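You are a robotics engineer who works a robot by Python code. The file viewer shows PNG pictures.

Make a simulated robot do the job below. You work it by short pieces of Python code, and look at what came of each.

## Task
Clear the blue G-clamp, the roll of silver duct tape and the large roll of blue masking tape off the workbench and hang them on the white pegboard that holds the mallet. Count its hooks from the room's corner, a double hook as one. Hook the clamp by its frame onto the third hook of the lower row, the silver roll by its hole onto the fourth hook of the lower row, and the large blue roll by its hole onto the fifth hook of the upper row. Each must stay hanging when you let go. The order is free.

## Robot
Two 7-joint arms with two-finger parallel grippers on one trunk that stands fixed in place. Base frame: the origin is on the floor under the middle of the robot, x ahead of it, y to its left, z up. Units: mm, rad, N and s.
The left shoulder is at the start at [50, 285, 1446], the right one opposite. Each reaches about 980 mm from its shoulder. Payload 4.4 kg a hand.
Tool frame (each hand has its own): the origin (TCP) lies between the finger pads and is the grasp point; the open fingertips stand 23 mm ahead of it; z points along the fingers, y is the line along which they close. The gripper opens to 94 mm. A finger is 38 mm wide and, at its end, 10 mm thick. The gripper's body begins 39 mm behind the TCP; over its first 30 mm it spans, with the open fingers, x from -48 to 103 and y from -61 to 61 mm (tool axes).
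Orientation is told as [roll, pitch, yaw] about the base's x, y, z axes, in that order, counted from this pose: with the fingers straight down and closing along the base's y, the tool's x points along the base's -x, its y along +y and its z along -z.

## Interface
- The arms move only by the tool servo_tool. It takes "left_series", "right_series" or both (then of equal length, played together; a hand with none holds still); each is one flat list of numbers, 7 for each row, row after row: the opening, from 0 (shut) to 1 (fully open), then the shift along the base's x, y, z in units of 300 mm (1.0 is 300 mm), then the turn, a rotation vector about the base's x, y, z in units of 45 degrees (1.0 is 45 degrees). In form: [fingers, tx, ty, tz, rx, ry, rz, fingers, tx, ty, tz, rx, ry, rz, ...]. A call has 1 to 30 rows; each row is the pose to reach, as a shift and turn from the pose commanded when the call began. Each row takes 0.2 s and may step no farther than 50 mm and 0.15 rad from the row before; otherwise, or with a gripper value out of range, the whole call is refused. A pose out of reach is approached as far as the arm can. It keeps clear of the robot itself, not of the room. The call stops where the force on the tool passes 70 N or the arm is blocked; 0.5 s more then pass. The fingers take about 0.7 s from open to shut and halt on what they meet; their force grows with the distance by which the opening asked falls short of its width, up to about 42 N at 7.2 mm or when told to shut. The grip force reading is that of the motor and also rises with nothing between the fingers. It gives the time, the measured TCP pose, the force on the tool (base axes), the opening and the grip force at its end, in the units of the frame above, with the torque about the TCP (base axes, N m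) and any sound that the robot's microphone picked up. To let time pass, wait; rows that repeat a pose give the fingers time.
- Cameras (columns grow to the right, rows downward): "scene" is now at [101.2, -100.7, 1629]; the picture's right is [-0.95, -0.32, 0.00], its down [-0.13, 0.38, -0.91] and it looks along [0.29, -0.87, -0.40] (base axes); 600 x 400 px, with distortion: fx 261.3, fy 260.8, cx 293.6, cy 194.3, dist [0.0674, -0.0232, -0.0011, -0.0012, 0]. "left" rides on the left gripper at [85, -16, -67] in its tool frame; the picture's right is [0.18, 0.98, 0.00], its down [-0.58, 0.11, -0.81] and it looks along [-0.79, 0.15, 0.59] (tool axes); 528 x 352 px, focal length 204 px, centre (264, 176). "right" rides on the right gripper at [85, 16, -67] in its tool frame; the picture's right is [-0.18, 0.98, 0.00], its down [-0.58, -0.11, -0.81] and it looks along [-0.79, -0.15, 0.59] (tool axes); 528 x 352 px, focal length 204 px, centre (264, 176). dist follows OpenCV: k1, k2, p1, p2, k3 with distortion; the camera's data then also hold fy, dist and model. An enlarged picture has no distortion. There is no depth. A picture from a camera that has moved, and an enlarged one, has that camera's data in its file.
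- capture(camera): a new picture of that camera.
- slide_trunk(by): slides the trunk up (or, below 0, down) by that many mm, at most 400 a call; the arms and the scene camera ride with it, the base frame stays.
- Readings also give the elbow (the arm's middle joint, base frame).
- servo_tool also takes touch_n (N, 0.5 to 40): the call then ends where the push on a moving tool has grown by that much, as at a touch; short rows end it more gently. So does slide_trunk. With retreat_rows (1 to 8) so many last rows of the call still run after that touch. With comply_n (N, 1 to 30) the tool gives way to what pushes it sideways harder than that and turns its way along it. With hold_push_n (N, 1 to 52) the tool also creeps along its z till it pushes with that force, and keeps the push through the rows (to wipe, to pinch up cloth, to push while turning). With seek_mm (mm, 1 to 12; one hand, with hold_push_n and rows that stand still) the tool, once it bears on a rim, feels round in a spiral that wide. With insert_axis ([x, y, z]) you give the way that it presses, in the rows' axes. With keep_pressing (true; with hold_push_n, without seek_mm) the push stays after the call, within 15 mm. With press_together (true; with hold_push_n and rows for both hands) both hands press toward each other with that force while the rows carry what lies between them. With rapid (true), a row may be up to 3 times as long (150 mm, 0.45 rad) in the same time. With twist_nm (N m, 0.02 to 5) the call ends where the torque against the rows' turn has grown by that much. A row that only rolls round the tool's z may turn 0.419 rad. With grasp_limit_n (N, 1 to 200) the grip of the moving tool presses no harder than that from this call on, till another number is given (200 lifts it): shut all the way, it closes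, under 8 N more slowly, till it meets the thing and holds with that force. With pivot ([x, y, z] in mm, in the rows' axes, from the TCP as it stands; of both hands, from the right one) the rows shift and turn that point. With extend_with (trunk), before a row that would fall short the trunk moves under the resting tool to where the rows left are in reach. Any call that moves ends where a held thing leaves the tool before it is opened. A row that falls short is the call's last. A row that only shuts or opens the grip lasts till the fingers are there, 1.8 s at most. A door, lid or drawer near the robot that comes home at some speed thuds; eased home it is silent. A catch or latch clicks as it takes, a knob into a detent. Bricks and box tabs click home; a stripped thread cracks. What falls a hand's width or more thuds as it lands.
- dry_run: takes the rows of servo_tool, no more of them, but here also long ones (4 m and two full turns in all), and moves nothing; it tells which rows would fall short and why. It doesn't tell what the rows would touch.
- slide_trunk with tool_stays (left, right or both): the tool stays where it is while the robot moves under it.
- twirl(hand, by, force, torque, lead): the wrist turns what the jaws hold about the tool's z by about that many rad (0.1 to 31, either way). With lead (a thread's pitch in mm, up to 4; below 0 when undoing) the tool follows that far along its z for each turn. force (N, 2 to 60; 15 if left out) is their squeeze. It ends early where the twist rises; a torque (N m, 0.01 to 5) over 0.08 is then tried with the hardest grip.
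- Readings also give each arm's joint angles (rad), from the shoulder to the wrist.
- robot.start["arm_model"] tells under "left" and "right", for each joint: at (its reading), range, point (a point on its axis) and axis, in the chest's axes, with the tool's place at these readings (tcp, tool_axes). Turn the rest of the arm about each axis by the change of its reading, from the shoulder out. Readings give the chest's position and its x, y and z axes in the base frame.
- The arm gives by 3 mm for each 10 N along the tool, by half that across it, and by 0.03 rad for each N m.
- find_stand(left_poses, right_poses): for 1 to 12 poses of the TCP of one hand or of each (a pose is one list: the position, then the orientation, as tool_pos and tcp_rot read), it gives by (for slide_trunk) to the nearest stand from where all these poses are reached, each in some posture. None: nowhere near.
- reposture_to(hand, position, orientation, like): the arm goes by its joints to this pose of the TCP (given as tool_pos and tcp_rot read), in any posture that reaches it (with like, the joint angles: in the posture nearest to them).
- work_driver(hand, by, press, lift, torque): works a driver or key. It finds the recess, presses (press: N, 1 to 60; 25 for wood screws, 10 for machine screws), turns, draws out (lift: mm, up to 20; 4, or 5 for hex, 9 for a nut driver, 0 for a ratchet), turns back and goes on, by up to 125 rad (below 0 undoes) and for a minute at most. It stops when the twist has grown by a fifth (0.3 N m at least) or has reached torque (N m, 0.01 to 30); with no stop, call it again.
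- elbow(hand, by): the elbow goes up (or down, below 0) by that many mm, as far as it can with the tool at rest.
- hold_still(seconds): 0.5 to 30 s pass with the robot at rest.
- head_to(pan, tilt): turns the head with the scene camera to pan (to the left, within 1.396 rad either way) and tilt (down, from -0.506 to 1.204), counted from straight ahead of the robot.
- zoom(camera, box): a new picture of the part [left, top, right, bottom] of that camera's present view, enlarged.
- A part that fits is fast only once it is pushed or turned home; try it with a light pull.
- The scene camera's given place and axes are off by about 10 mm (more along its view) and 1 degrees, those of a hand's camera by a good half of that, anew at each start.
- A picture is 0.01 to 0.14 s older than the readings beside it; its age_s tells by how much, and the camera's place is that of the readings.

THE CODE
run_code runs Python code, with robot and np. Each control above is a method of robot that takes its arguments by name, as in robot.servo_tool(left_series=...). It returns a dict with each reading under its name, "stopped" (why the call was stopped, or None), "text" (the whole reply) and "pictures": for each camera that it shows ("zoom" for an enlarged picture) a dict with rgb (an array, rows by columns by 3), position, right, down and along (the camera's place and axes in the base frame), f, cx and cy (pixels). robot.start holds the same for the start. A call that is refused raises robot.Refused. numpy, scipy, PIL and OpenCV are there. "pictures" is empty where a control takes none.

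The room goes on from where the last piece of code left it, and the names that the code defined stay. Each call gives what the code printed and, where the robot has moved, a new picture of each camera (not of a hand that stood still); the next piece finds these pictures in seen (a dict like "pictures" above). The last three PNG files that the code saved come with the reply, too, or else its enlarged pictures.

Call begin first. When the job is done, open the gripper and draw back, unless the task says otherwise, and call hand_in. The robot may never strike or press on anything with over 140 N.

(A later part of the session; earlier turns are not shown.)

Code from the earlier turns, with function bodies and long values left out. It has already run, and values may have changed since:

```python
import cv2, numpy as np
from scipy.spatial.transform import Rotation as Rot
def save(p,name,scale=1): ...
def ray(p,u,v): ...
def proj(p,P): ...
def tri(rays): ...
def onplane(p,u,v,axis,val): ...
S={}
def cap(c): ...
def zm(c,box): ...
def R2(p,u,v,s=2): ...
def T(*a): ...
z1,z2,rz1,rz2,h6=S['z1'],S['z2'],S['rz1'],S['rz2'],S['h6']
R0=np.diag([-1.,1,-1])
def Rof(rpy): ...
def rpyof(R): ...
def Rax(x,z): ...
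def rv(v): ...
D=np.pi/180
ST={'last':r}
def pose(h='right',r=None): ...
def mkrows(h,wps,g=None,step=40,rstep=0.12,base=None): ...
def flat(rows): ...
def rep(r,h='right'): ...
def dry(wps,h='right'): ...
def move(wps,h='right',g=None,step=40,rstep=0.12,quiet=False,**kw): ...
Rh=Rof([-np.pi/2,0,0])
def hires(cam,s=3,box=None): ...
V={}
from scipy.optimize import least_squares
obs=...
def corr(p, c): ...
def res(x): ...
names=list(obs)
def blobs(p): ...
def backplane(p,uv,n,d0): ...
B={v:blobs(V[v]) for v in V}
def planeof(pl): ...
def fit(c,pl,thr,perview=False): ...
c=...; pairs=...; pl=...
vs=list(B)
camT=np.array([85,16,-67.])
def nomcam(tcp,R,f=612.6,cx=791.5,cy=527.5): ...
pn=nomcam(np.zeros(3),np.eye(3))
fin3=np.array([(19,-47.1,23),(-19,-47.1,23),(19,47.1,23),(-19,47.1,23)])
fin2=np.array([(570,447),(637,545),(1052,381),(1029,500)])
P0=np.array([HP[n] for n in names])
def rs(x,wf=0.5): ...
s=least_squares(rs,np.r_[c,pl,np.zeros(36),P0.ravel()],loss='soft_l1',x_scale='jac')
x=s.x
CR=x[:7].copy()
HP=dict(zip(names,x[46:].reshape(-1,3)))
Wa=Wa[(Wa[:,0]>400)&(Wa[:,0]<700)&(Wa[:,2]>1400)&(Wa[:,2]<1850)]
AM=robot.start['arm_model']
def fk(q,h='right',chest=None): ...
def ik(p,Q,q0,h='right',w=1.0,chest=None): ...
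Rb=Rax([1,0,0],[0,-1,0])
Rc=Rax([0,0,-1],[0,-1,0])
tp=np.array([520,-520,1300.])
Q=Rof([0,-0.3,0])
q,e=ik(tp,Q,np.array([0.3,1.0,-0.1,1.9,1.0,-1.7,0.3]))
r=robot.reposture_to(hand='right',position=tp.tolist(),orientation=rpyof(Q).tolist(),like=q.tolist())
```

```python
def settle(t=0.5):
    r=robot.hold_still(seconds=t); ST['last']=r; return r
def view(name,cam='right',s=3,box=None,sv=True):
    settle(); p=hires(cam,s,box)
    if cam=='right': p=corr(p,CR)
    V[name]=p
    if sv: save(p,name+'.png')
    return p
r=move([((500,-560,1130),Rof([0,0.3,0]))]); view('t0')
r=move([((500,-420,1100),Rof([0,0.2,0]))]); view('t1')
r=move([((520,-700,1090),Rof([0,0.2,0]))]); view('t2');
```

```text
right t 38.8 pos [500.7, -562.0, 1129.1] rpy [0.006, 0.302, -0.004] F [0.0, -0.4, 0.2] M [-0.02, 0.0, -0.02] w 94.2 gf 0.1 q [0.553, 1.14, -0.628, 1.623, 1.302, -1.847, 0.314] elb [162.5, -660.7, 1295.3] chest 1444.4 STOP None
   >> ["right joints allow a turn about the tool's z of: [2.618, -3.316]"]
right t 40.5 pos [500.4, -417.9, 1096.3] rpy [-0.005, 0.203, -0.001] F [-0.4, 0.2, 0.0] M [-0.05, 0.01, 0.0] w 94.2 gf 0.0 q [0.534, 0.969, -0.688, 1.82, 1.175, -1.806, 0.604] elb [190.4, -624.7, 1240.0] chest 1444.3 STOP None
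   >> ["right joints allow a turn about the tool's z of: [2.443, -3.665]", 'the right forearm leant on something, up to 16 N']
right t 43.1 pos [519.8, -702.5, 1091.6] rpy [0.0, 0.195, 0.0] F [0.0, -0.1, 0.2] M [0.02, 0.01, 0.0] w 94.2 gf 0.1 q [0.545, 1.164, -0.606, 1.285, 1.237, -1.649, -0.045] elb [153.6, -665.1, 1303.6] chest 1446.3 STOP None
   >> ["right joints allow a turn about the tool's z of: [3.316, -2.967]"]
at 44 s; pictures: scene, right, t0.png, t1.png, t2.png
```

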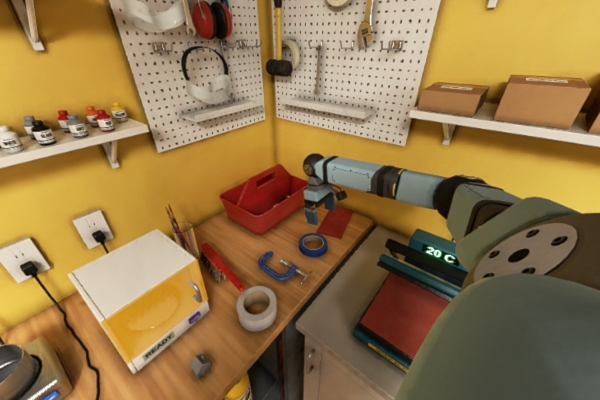

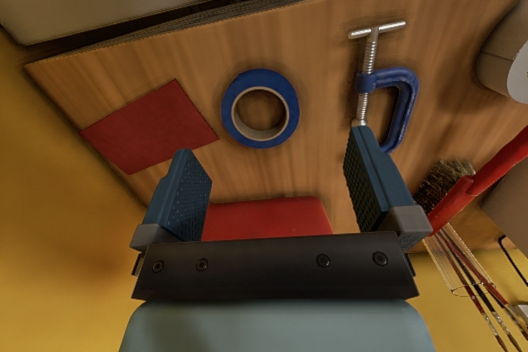

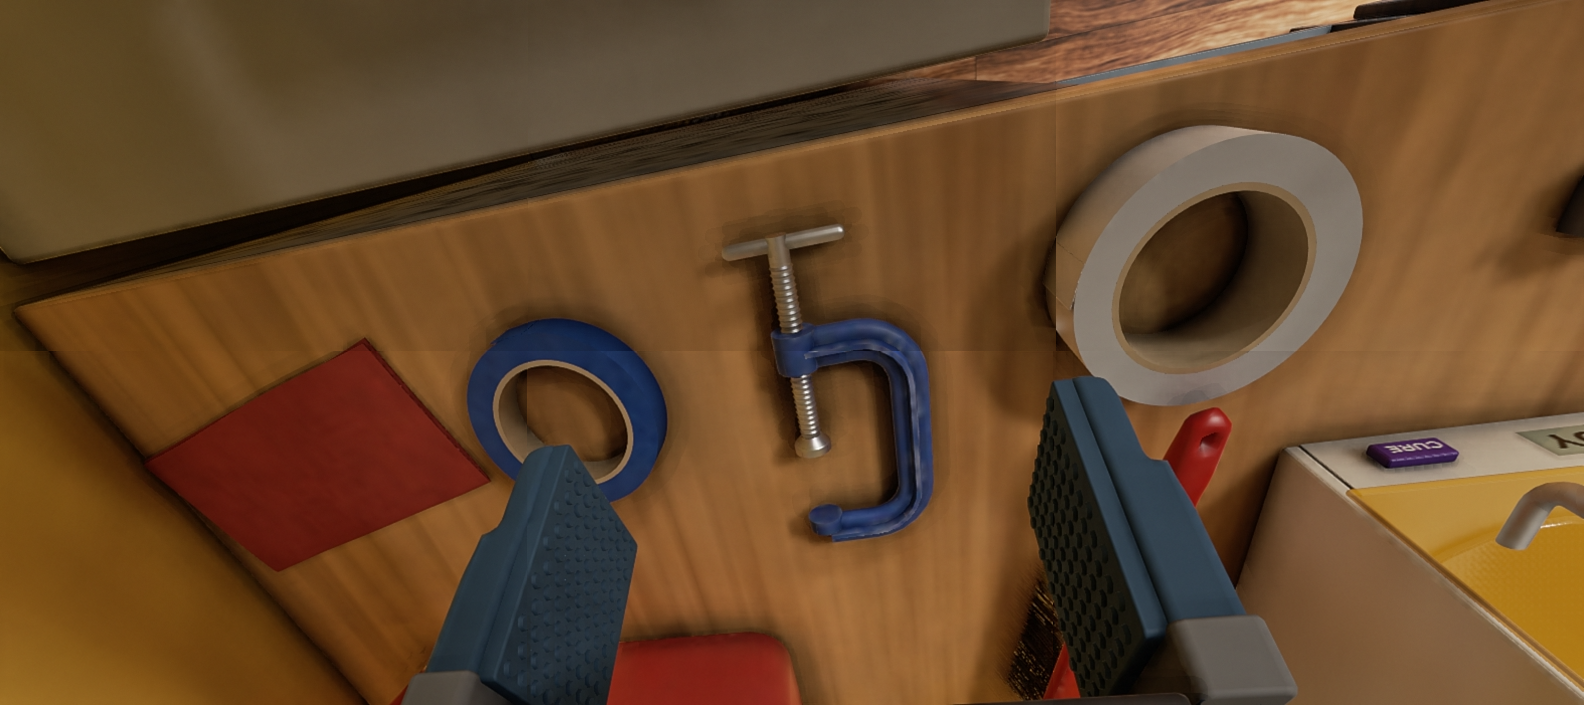

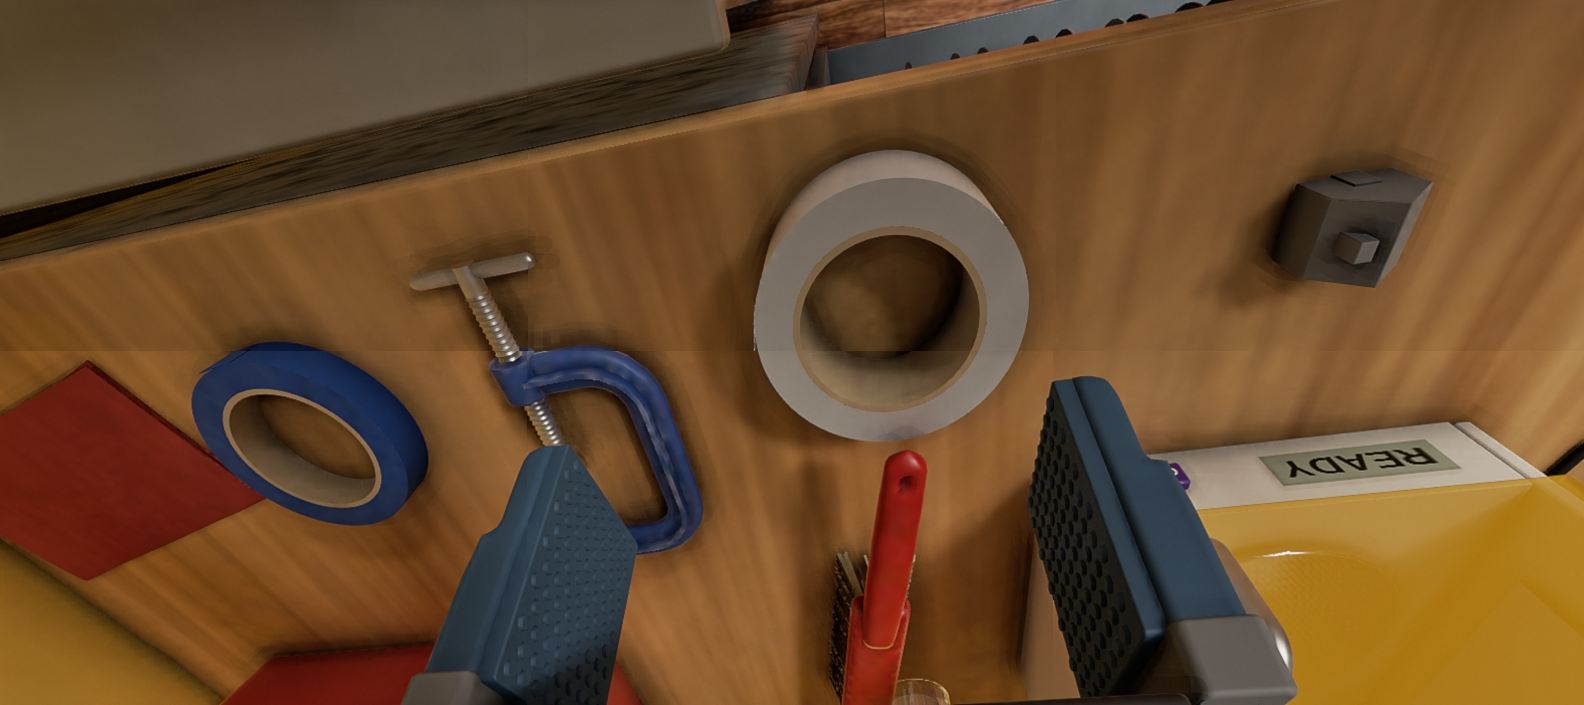

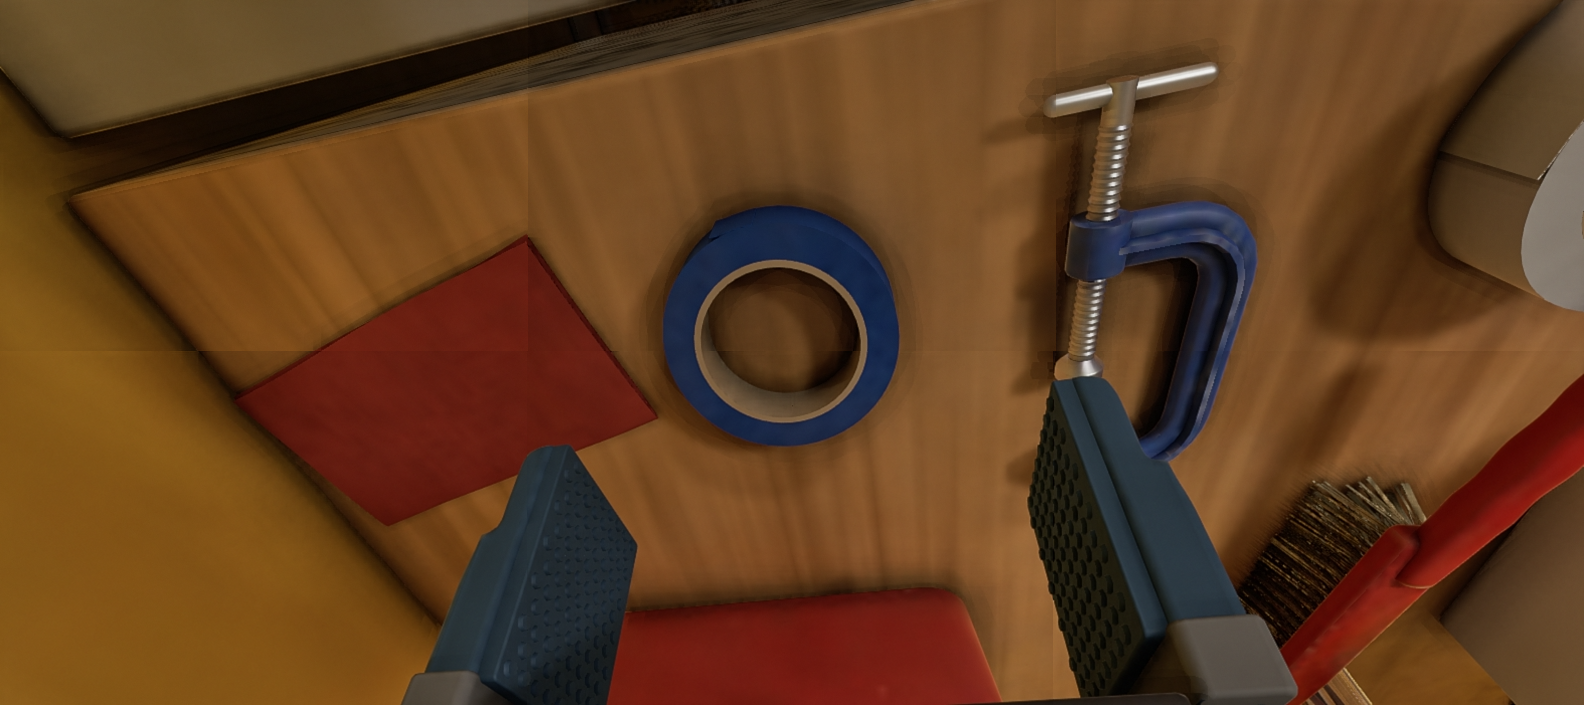

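```python
S['hp1']=zm('scene',[340,190,490,390]); save(S['hp1'],'hp1.png',2)
S['now']=cap('scene')
save(S['h1']['rgb'][180:400,380:600],'hp0.png',4)
save(S['h6']['rgb'][100:280,340:530],'hp0b.png',4)
print({a:b for a,b in S['now'].items() if a!='rgb'})
print({a:b for a,b in S['h1'].items() if a!='rgb'})
```

```text
{'position': array([ 131.2,  -80.4, 1615.6]), 'right': array([-0.784, -0.621,  0.   ]), 'down': array([-0.325,  0.41 , -0.852]), 'along': array([ 0.529, -0.668, -0.523]), 'f': 261.3, 'cx': 293.6, 'cy': 194.3, 'fy': 260.8, 'dist': array([ 0.067, -0.023, -0.001, -0.001,  0.   ]), 'model': 'radial', 'age_s': 0.031}
{'position': array([ 150.4,  -57.1, 1609.7]), 'right': array([-0.567, -0.824,  0.   ]), 'down': array([-0.466,  0.321, -0.825]), 'along': array([ 0.679, -0.467, -0.566]), 'f': 261.3, 'cx': 293.6, 'cy': 194.3, 'fy': 260.8, 'dist': array([ 0.067, -0.023, -0.001, -0.001,  0.   ]), 'model': 'radial', 'age_s': 0.021}
at 44 s; pictures: hp1.png, hp0.png, hp0b.png
```

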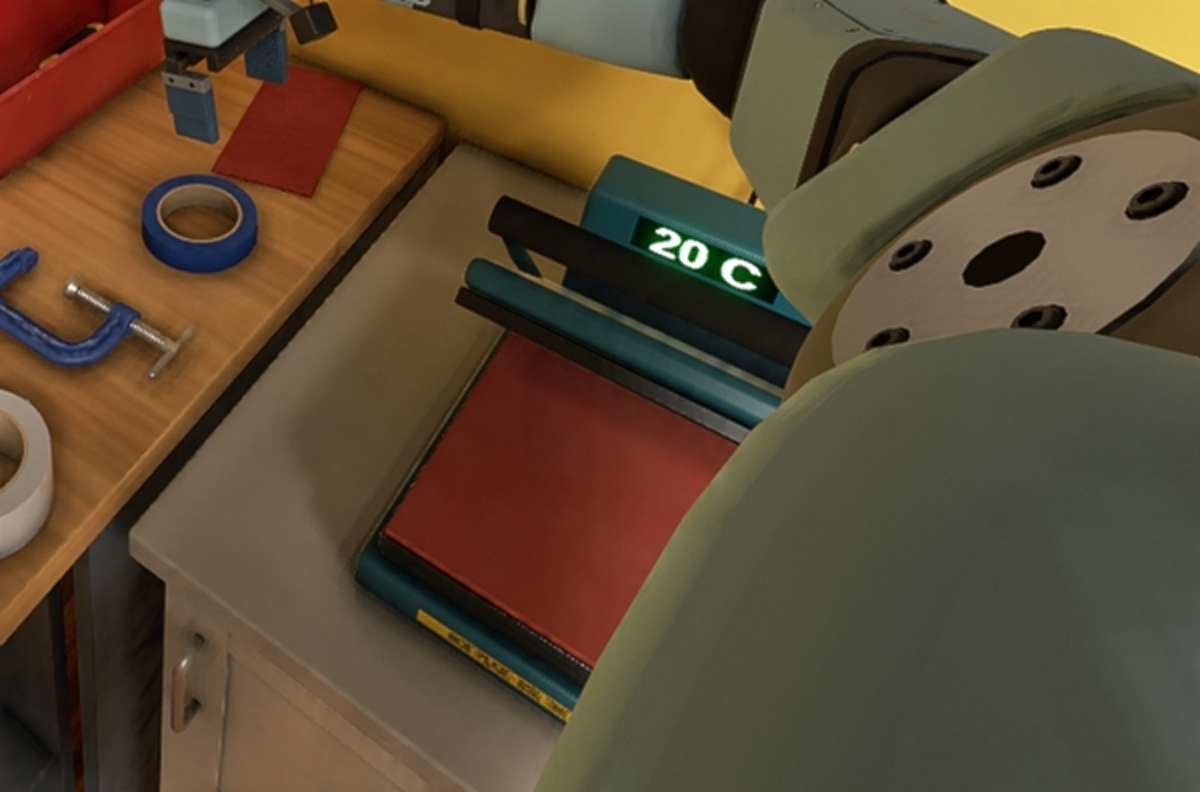

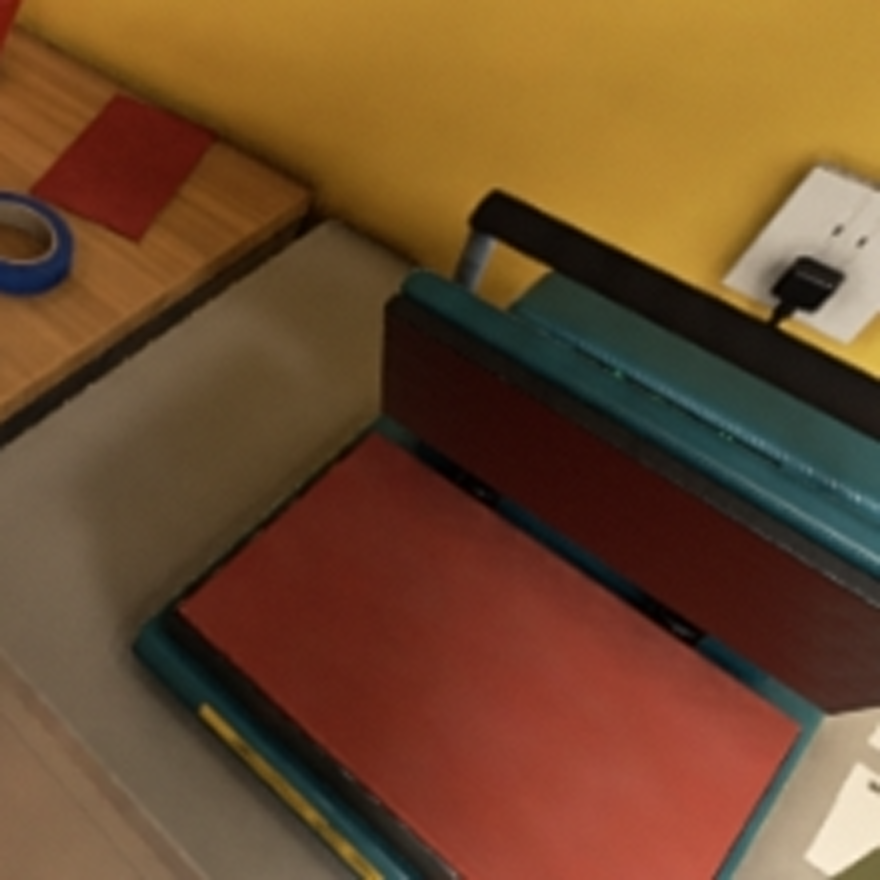

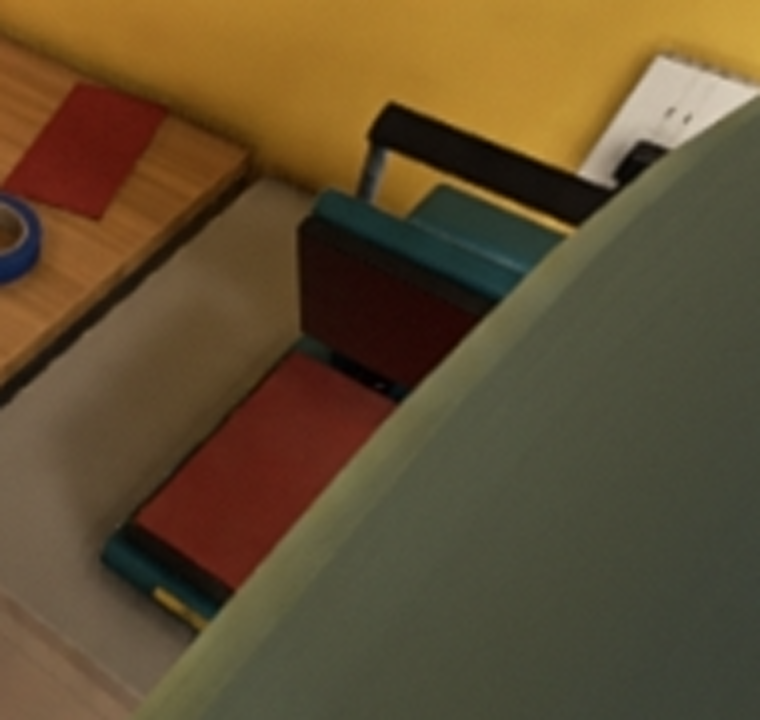

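```python
r=move([((520,-690,1250),R0),((520,-640,1400),R0)])
r=robot.elbow(hand='right',by=150); ST['last']=r; rep(r)
dry([((500,-600,1400),Rof([0,0,-1.5])),((480,-600,1400),Rof([0,0.15,-2.6]))])
```

```text
right t 45.8 pos [522.7, -637.8, 1402.4] rpy [0.0, 0.005, 0.002] F [0.0, -0.5, 0.3] M [0.02, -0.03, -0.01] w 94.2 gf 0.0 q [1.056, 1.318, -0.644, 1.597, 1.45, -2.0, 0.194] elb [157.1, -688.5, 1401.3] chest 1446.6 STOP None
   >> ["right joints allow a turn about the tool's z of: [2.793, -3.142]"]
right t 49.2 pos [522.6, -637.4, 1402.6] rpy [0.001, 0.005, 0.002] F [-0.1, -0.7, -0.6] M [-0.01, -0.03, -0.01] w 94.2 gf 0.1 q [2.601, 1.311, -2.532, 1.597, 1.798, -1.621, 0.173] elb [125.3, -689.4, 1542.4] chest 1448.1 STOP None
10 every row is in reach
at 49 s; pictures: scene, right
```

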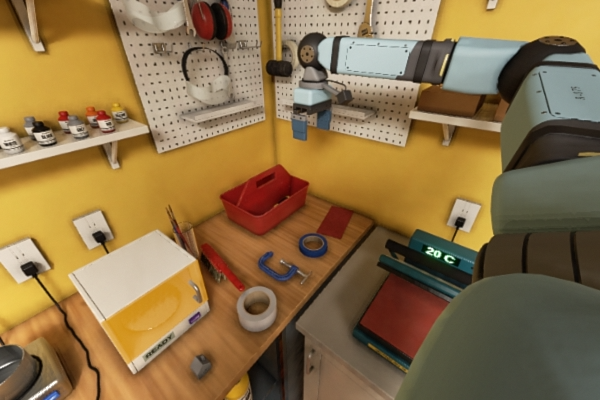

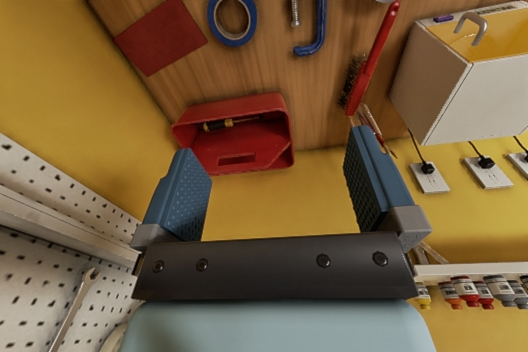

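```python
r=move([((500,-600,1400),Rof([0,0,-1.5])),((480,-600,1370),Rof([0,0.2,-2.6]))]); view('p0')
r=move([((500,-760,1270),Rof([0,0.1,-2.9]))]); view('p1');
```

```text
right t 54.3 pos [478.8, -601.5, 1368.5] rpy [-0.003, 0.197, -2.606] F [-0.1, 0.7, -0.4] M [0.01, 0.0, 0.02] w 94.2 gf 0.0 q [2.29, 1.573, -2.087, 1.845, 1.676, -1.576, 2.89] elb [70.2, -704.8, 1450.3] chest 1444.1 STOP None
   >> ["right joints allow a turn about the tool's z of: [0.0, -5.76]"]
right t 56.3 pos [495.4, -757.5, 1272.2] rpy [-0.002, 0.1, -2.901] F [0.0, 0.4, -0.8] M [0.0, -0.04, 0.03] w 94.2 gf 0.0 q [2.075, 1.531, -2.128, 1.44, 1.634, -1.426, 2.8] elb [84.2, -703.6, 1449.8] chest 1445.3 STOP None
   >> ["right joints allow a turn about the tool's z of: [0.175, -5.76]"]
at 57 s; pictures: scene, right, p0.png, p1.png
```

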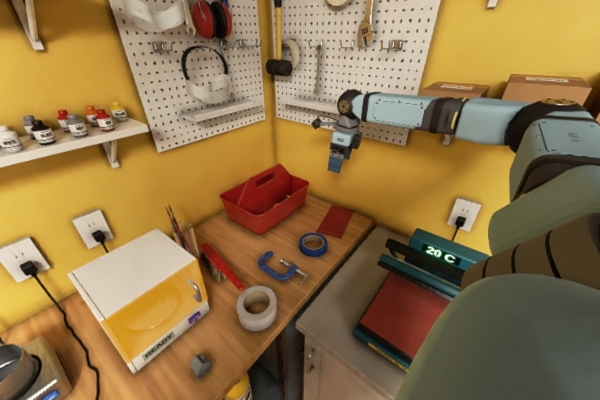

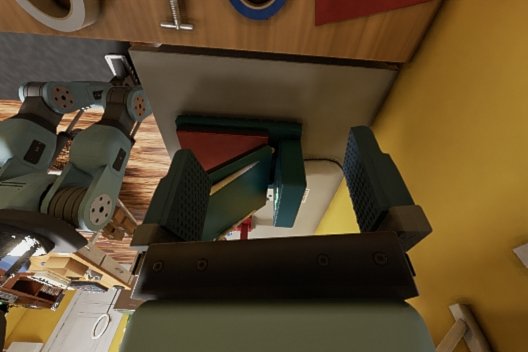

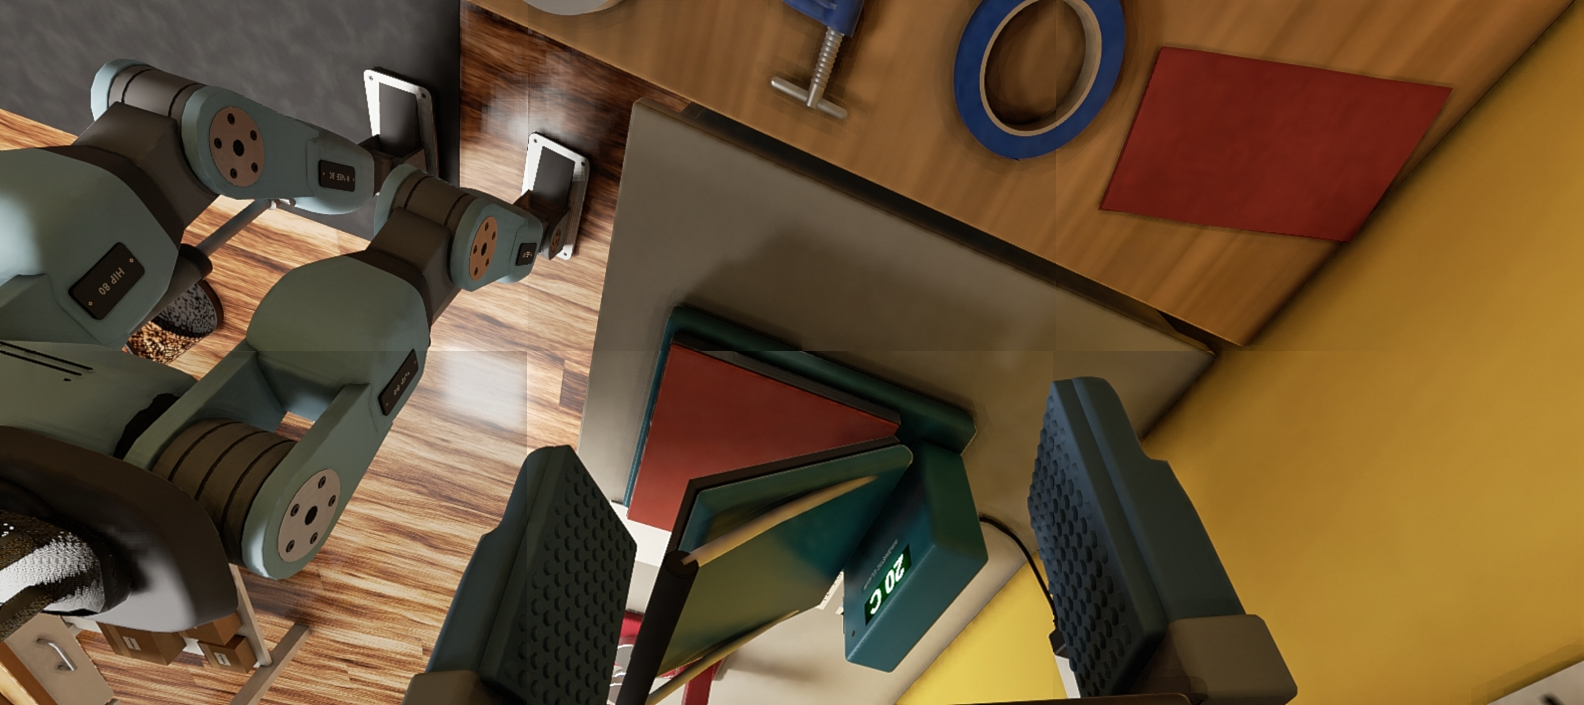

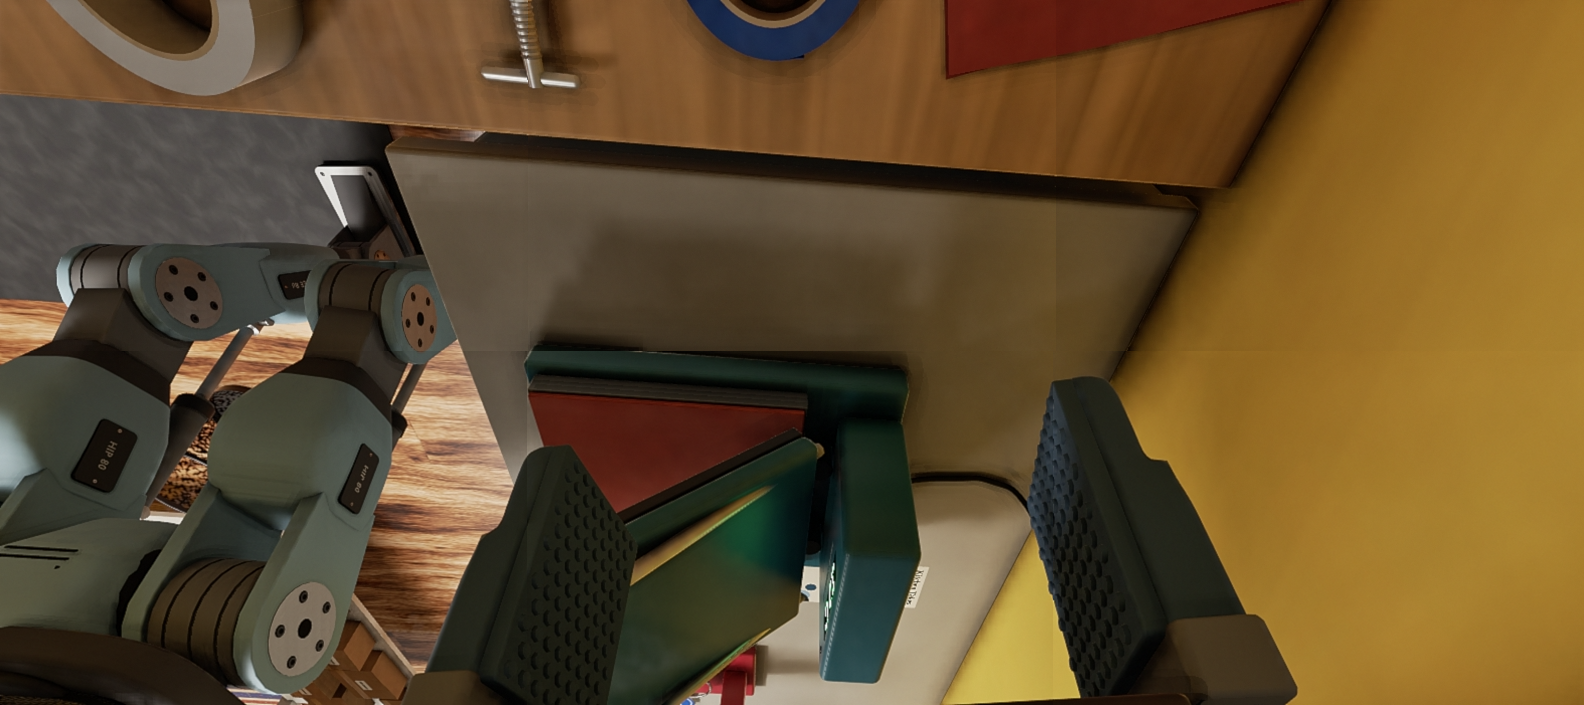

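```python
r=move([((470,-600,1250),Rof([0,0.3,-2.9]))]); view('p2')
r=move([((440,-720,1300),Rof([0,0.3,-2.95]))]); view('p3');
```

```text
right t 62.5 pos [473.9, -598.1, 1251.8] rpy [-0.001, 0.298, -2.897] F [-0.2, -0.4, -0.4] M [-0.01, 0.01, 0.0] w 94.2 gf 0.0 q [-0.241, 2.164, -0.353, 1.934, 2.077, -0.552, 3.011] elb [120.7, -637.0, 1663.2] chest 1446.1 STOP None
   >> ["right joints allow a turn about the tool's z of: [0.524, -6.109]"]
right t 64.4 pos [442.3, -723.7, 1298.5] rpy [0.005, 0.301, -2.955] F [0.8, -1.2, 0.1] M [0.0, -0.01, -0.01] w 94.2 gf 0.0 q [0.014, 2.133, -0.599, 1.723, 2.309, -0.724, 2.642] elb [62.8, -646.5, 1661.2] chest 1445.7 STOP None
   >> ["right joints allow a turn about the tool's z of: [0.698, -5.76]"]
at 65 s; pictures: scene, right, p2.png, p3.png
```

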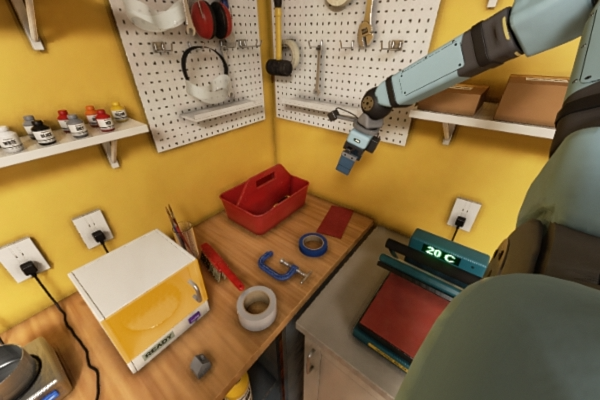

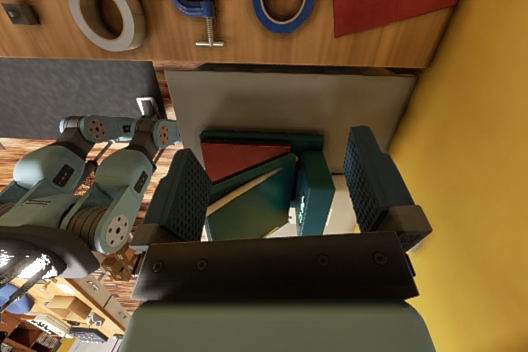

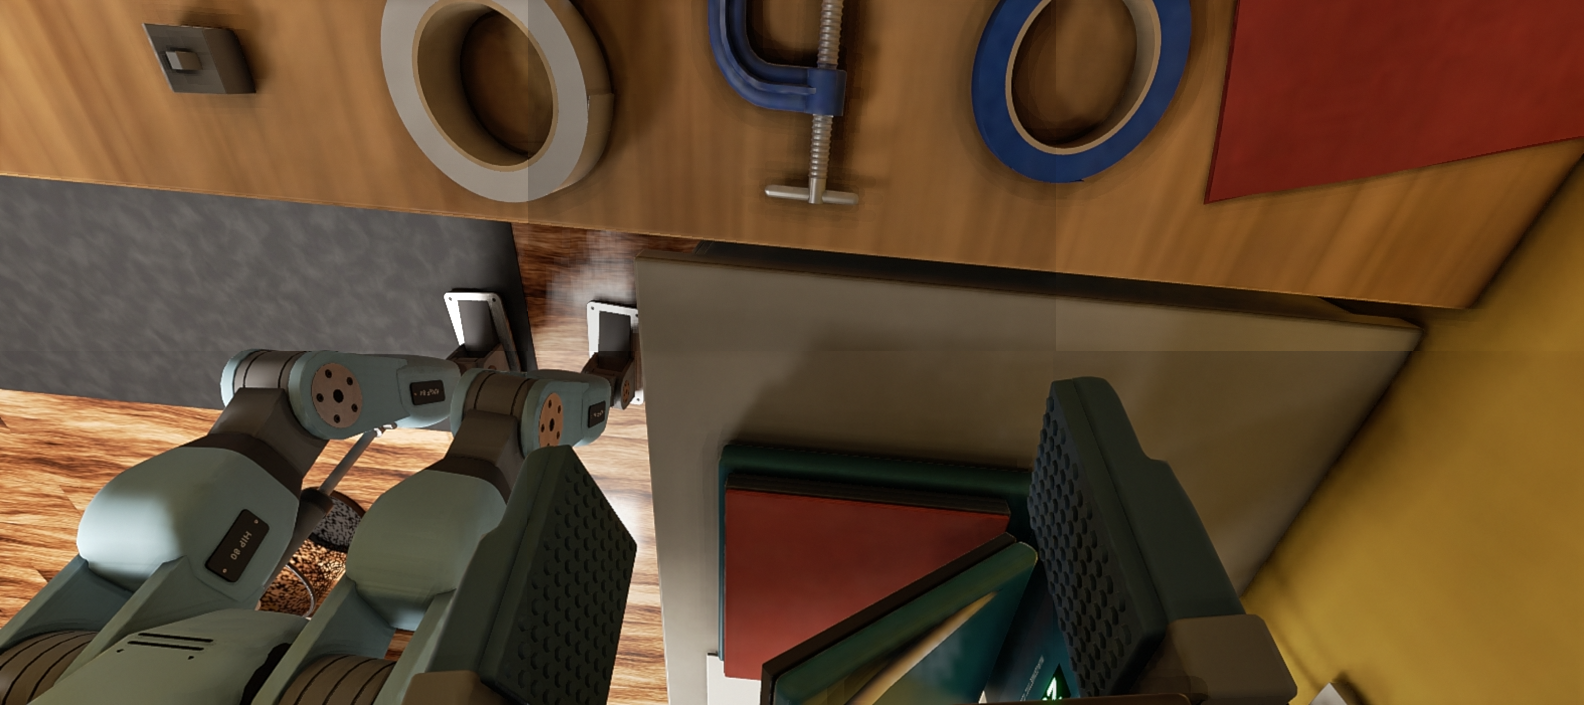

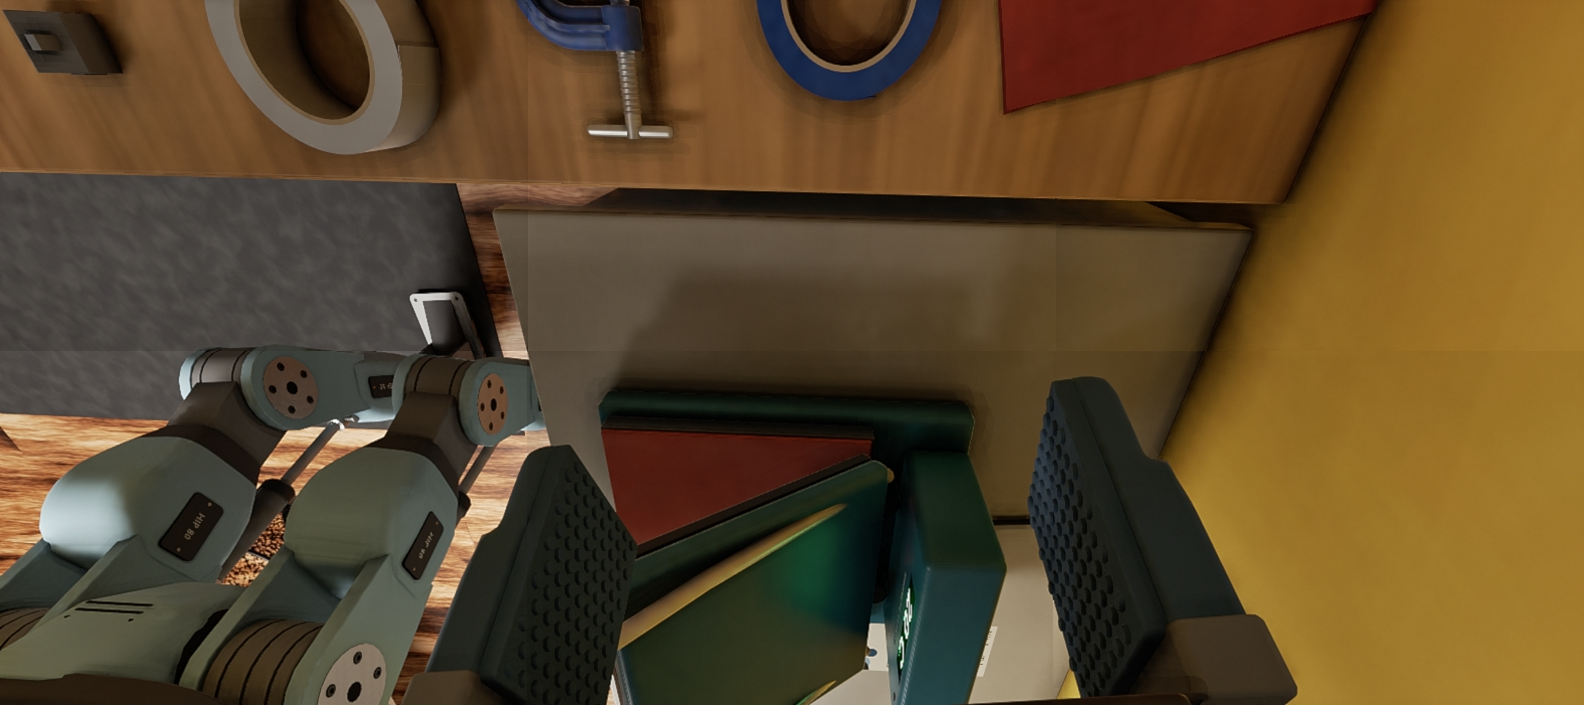

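```python
def TV(**kw):
    P,e=tri([ray(V[k],*uv) for k,uv in kw.items()]); return P.round(1),e
K={}
for n,kw in dict(
 sandA=dict(t0=(364,339),t1=(87,360),t2=(526,237),p0=(1101,208),p1=(947,78),p2=(1205,204),p3=(1005,114)),
 sandB=dict(t0=(490,482),t2=(658,417),p0=(1160,47)),
 sandC=dict(t0=(278,571),t1=(87,580),t2=(388,525),p0=(1452,88)),
 sandD=dict(t0=(146,462),t2=(235,400),p0=(1347,242)),
 Tend1=dict(t0=(722,255),t1=(410,284),t2=(1044,107),p0=(847,115),p1=(579,82),p2=(859,200),p3=(673,132)),
 Tend2=dict(t0=(845,231),t1=(537,260),t2=(1219,70),p0=(770,80),p1=(481,73),p2=(765,190),p3=(588,130)),
 matF=dict(p0=(672,344),p1=(528,391),p2=(726,489),p3=(602,429)),
 matB=dict(p0=(897,423),p1=(806,409),p2=(1007,514),p3=(871,439)),
 lidF=dict(p0=(690,480),p2=(763,665)),
 lidB=dict(p1=(795,428),p2=(1008,533),p3=(865,455)),
 hinge=dict(p1=(820,451),p3=(890,476)),
 rodroot=dict(p0=(875,479),p1=(772,487),p2=(996,593),p3=(843,505)),
 tablec=dict(p0=(637,100),p1=(386,149),p2=(637,257),p3=(494,211)),
).items():
    K[n],e=TV(**kw); print(n,K[n],e)
hp1=S['hp1']
sobs=[(hp1,(311,197),K['sandA']),(hp1,(211,171),K['sandB']),(hp1,(362,86),K['sandD']),(hp1,(152,377),K['Tend2']),(hp1,(190,327),K['Tend1']),(hp1,(384,532),K['matF']),(hp1,(130,533),K['tablec']),
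(z1,(953,533),HP['L4atip']),(z1,(992,535),HP['L4btip']),(z1,(736,518),HP['L3tip']),(z1,(806,541),HP['L3root']),(z1,(558,508),HP['L2tip']),(z1,(482,176),HP['U2tip']),(z1,(570,220),HP['U2root']),(z1,(981,151),HP['U5tip']),(z1,(1157,54),HP['screwTR'])]
def rs(c): return np.r_[np.concatenate([proj(corr(p,c),P)-np.array(uv)/2 for p,uv,P in sobs]),c[3:]/20]
s=least_squares(rs,np.zeros(6),x_scale='jac',loss='soft_l1'); CS=s.x; print(CS[:3]/D,CS[3:],s.fun.round(1))
hc=corr(hp1,CS)
Hn,e=tri([ray(hc,499/2,215/2),ray(V['p0'],685,564)]); print('handle end now',Hn,e)
print('lidF',tri([ray(hc,456/2,301/2),ray(V['p0'],690,480)]))
for nm,uv in [('h1',(380+487/4,180+212/4)),('h6',(340+383/4,100+123/4))]:
    print(nm,onplane(corr(S[nm],CS),*uv,0,Hn[0]))
for nm,uv in [('h1',(380+386/4,180+305/4)),('h6',(340+298/4,100+230/4))]:
    print(nm,'lidF',onplane(corr(S[nm],CS),*uv,0,K['lidF'][0]))
```

```text
sandA [ 502.7 -839.1  880.5] [2.0, 1.5, 1.1, 2.9, 0.5, 1.9, 2.0]
sandB [ 606.  -807.5  883.1] [1.6, 0.5, 1.5]
sandC [  663.7 -1023.3   878.6] [1.3, 0.8, 0.4, 2.3]
sandD [  559.  -1050.9   879.4] [2.1, 0.7, 2.4]
Tend1 [ 488.3 -613.2  899.1] [1.5, 1.2, 0.2, 1.7, 0.4, 1.2, 1.3]
Tend2 [ 488.1 -551.5  893.9] [1.5, 2.6, 0.6, 1.7, 0.2, 1.3, 1.6]
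matF [ 268.7 -533.4  920.2] [1.4, 1.7, 0.6, 0.9]
matB [ 267.2 -769.3  914.7] [0.9, 1.1, 0.5, 1.4]
lidF [ 271.3 -582.7 1105.7] [1.0, 1.0]
lidB [ 269.  -761.7  945.1] [1.7, 0.7, 1.4]
hinge [ 249.3 -784.1  946.8] [0.2, 0.2]
rodroot [ 255.3 -745.1 1002.9] [1.9, 1.5, 0.5, 1.2]
tablec [ 430.6 -455.8  863.6] [1.6, 0.3, 0.3, 2.1]
[-0.657 -1.04  -0.077] [ 4.478 -1.916  8.994] [ 0.3  1.  -0.2  0.1  0.4 -0.9 -1.6  0.6  1.4  0.6 -0.1  0.8  0.3 -3.7
  0.5 -0.9 -0.1 -0.8  0.7 -0.  -1.   0.3  0.4  0.2  0.2 -0.8 -0.9  0.1
 -0.1  0.4 -0.5  0.5  0.2 -0.1  0.4]
handle end now [ 259.651 -595.115 1175.624] [0.5, 0.5]
lidF (array([ 270.132, -583.752, 1104.897]), [0.1, 0.1])
h1 [ 259.651 -650.143 1214.528]
h6 [ 259.651 -648.465 1215.892]
h1 lidF [ 271.3   -623.55  1149.106]
h6 lidF [ 271.3   -624.564 1145.082]
at 65 s; pictures: none, as the robot has not moved
```

```python
def circ(c,rad,Q=np.eye(3),n=120):
    a=np.linspace(0,2*np.pi,n,endpoint=False)
    return np.asarray(c)+np.stack([rad*np.cos(a),rad*np.sin(a),0*a],1)@Q.T
def fitc(pts,x0):
    def f(x):
        o=[]
        for k,(v,idx,uvs) in enumerate(pts):
            for uv in uvs:
                P=onplane(V[v],*uv,2,x[2]); o.append(np.hypot(P[0]-x[0],P[1]-x[1])-x[3+idx])
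        return o
    s=least_squares(f,x0); return s.x,np.abs(s.fun).max()
SV,e=fitc([('t1',0,[(895,227),(794,325),(987,312),(885,411)]),('t1',1,[(893,178),(756,320),(1029,298),(880,441)]),
 ('t0',0,[(1112,310),(1240,183),(1316,245),(1175,374)]),('t0',1,[(1072,320),(1260,132),(1362,220),(1160,405)]),
 ('p2',0,[(413,55),(558,105),(503,170)]),('p2',1,[(381,45),(588,105),(505,202)])],[560,-400,930,40,60]); print('silver',SV,e)
BL,e=fitc([('t2',0,[(780,260),(695,335),(867,340),(780,422)]),('t2',1,[(664,335),(780,445)]),
 ('t0',0,[(555,360),(492,410),(634,437)]),('t1',0,[(265,389),(223,418),(382,480),(340,507)]),
 ('p0',0,[(979,85),(1020,136),(1101,35)]),('p2',0,[(1007,85),(1062,154),(1161,40)]),('p2',1,[(973,90),(1060,182)])],[570,-730,905,40,55]); print('blue',BL,e)
def draw(p,curves,box=None,s=1,col=(0,255,0)):
    im=p['rgb'].copy()
    if box is None: box=[0,0,im.shape[1],im.shape[0]]
    im=cv2.resize(im[box[1]:box[3],box[0]:box[2]],None,fx=s,fy=s,interpolation=cv2.INTER_CUBIC)
    for cv in curves:
        uv=(proj(p,np.atleast_2d(cv))-box[:2]+0.5)*s-0.5
        for u,v in uv:
            if abs(u)<1e4 and abs(v)<1e4: cv2.circle(im,(int(round(u)),int(round(v))),1,col,-1)
    return im
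cs=[circ(SV[:3],SV[3]),circ(SV[:3],SV[4]),circ([*SV[:2],878],SV[4]),circ([*SV[:2],878],38),circ(BL[:3],BL[3]),circ(BL[:3],BL[4]),circ([*BL[:2],878],BL[4]),circ([*BL[:2],878],38)]
save(draw(V['t0'],cs),'o0.png'); save(draw(V['t2'],cs),'o1.png')
def ortho(p,z,x0,x1,y0,y1,k=4):
    xs=x1-np.arange(int((x1-x0)*k))/k; ys=y1-np.arange(int((y1-y0)*k))/k
    X,Y=np.meshgrid(xs,ys,indexing='ij'); uv=proj(p,np.stack([X,Y,0*X+z],-1)).astype(np.float32)
    im=cv2.remap(p['rgb'],uv[...,0],uv[...,1],cv2.INTER_CUBIC)
    for x in range(int(np.ceil(x0/20)*20),x1,20): cv2.line(im,(0,int((x1-x)*k)),(12,int((x1-x)*k)),(255,255,255)); cv2.putText(im,str(x),(14,int((x1-x)*k)+4),0,0.4,(255,255,255))
    for y in range(int(np.ceil(y0/20)*20),y1,20): cv2.line(im,(int((y1-y)*k),0),(int((y1-y)*k),12),(255,255,255)); cv2.putText(im,str(y),(int((y1-y)*k)-16,24),0,0.4,(255,255,255))
    return im
save(np.hstack([ortho(V[v],890,470,720,-620,-490) for v in ['t0','t1','t2']]),'o2.png')
```

```text
silver [ 531.186 -393.957  928.26    40.627   57.536] 1.7646797900010327
blue [ 565.265 -727.423  904.452   41.332   56.865] 2.02849757376282
at 65 s; pictures: o0.png, o1.png, o2.png
```

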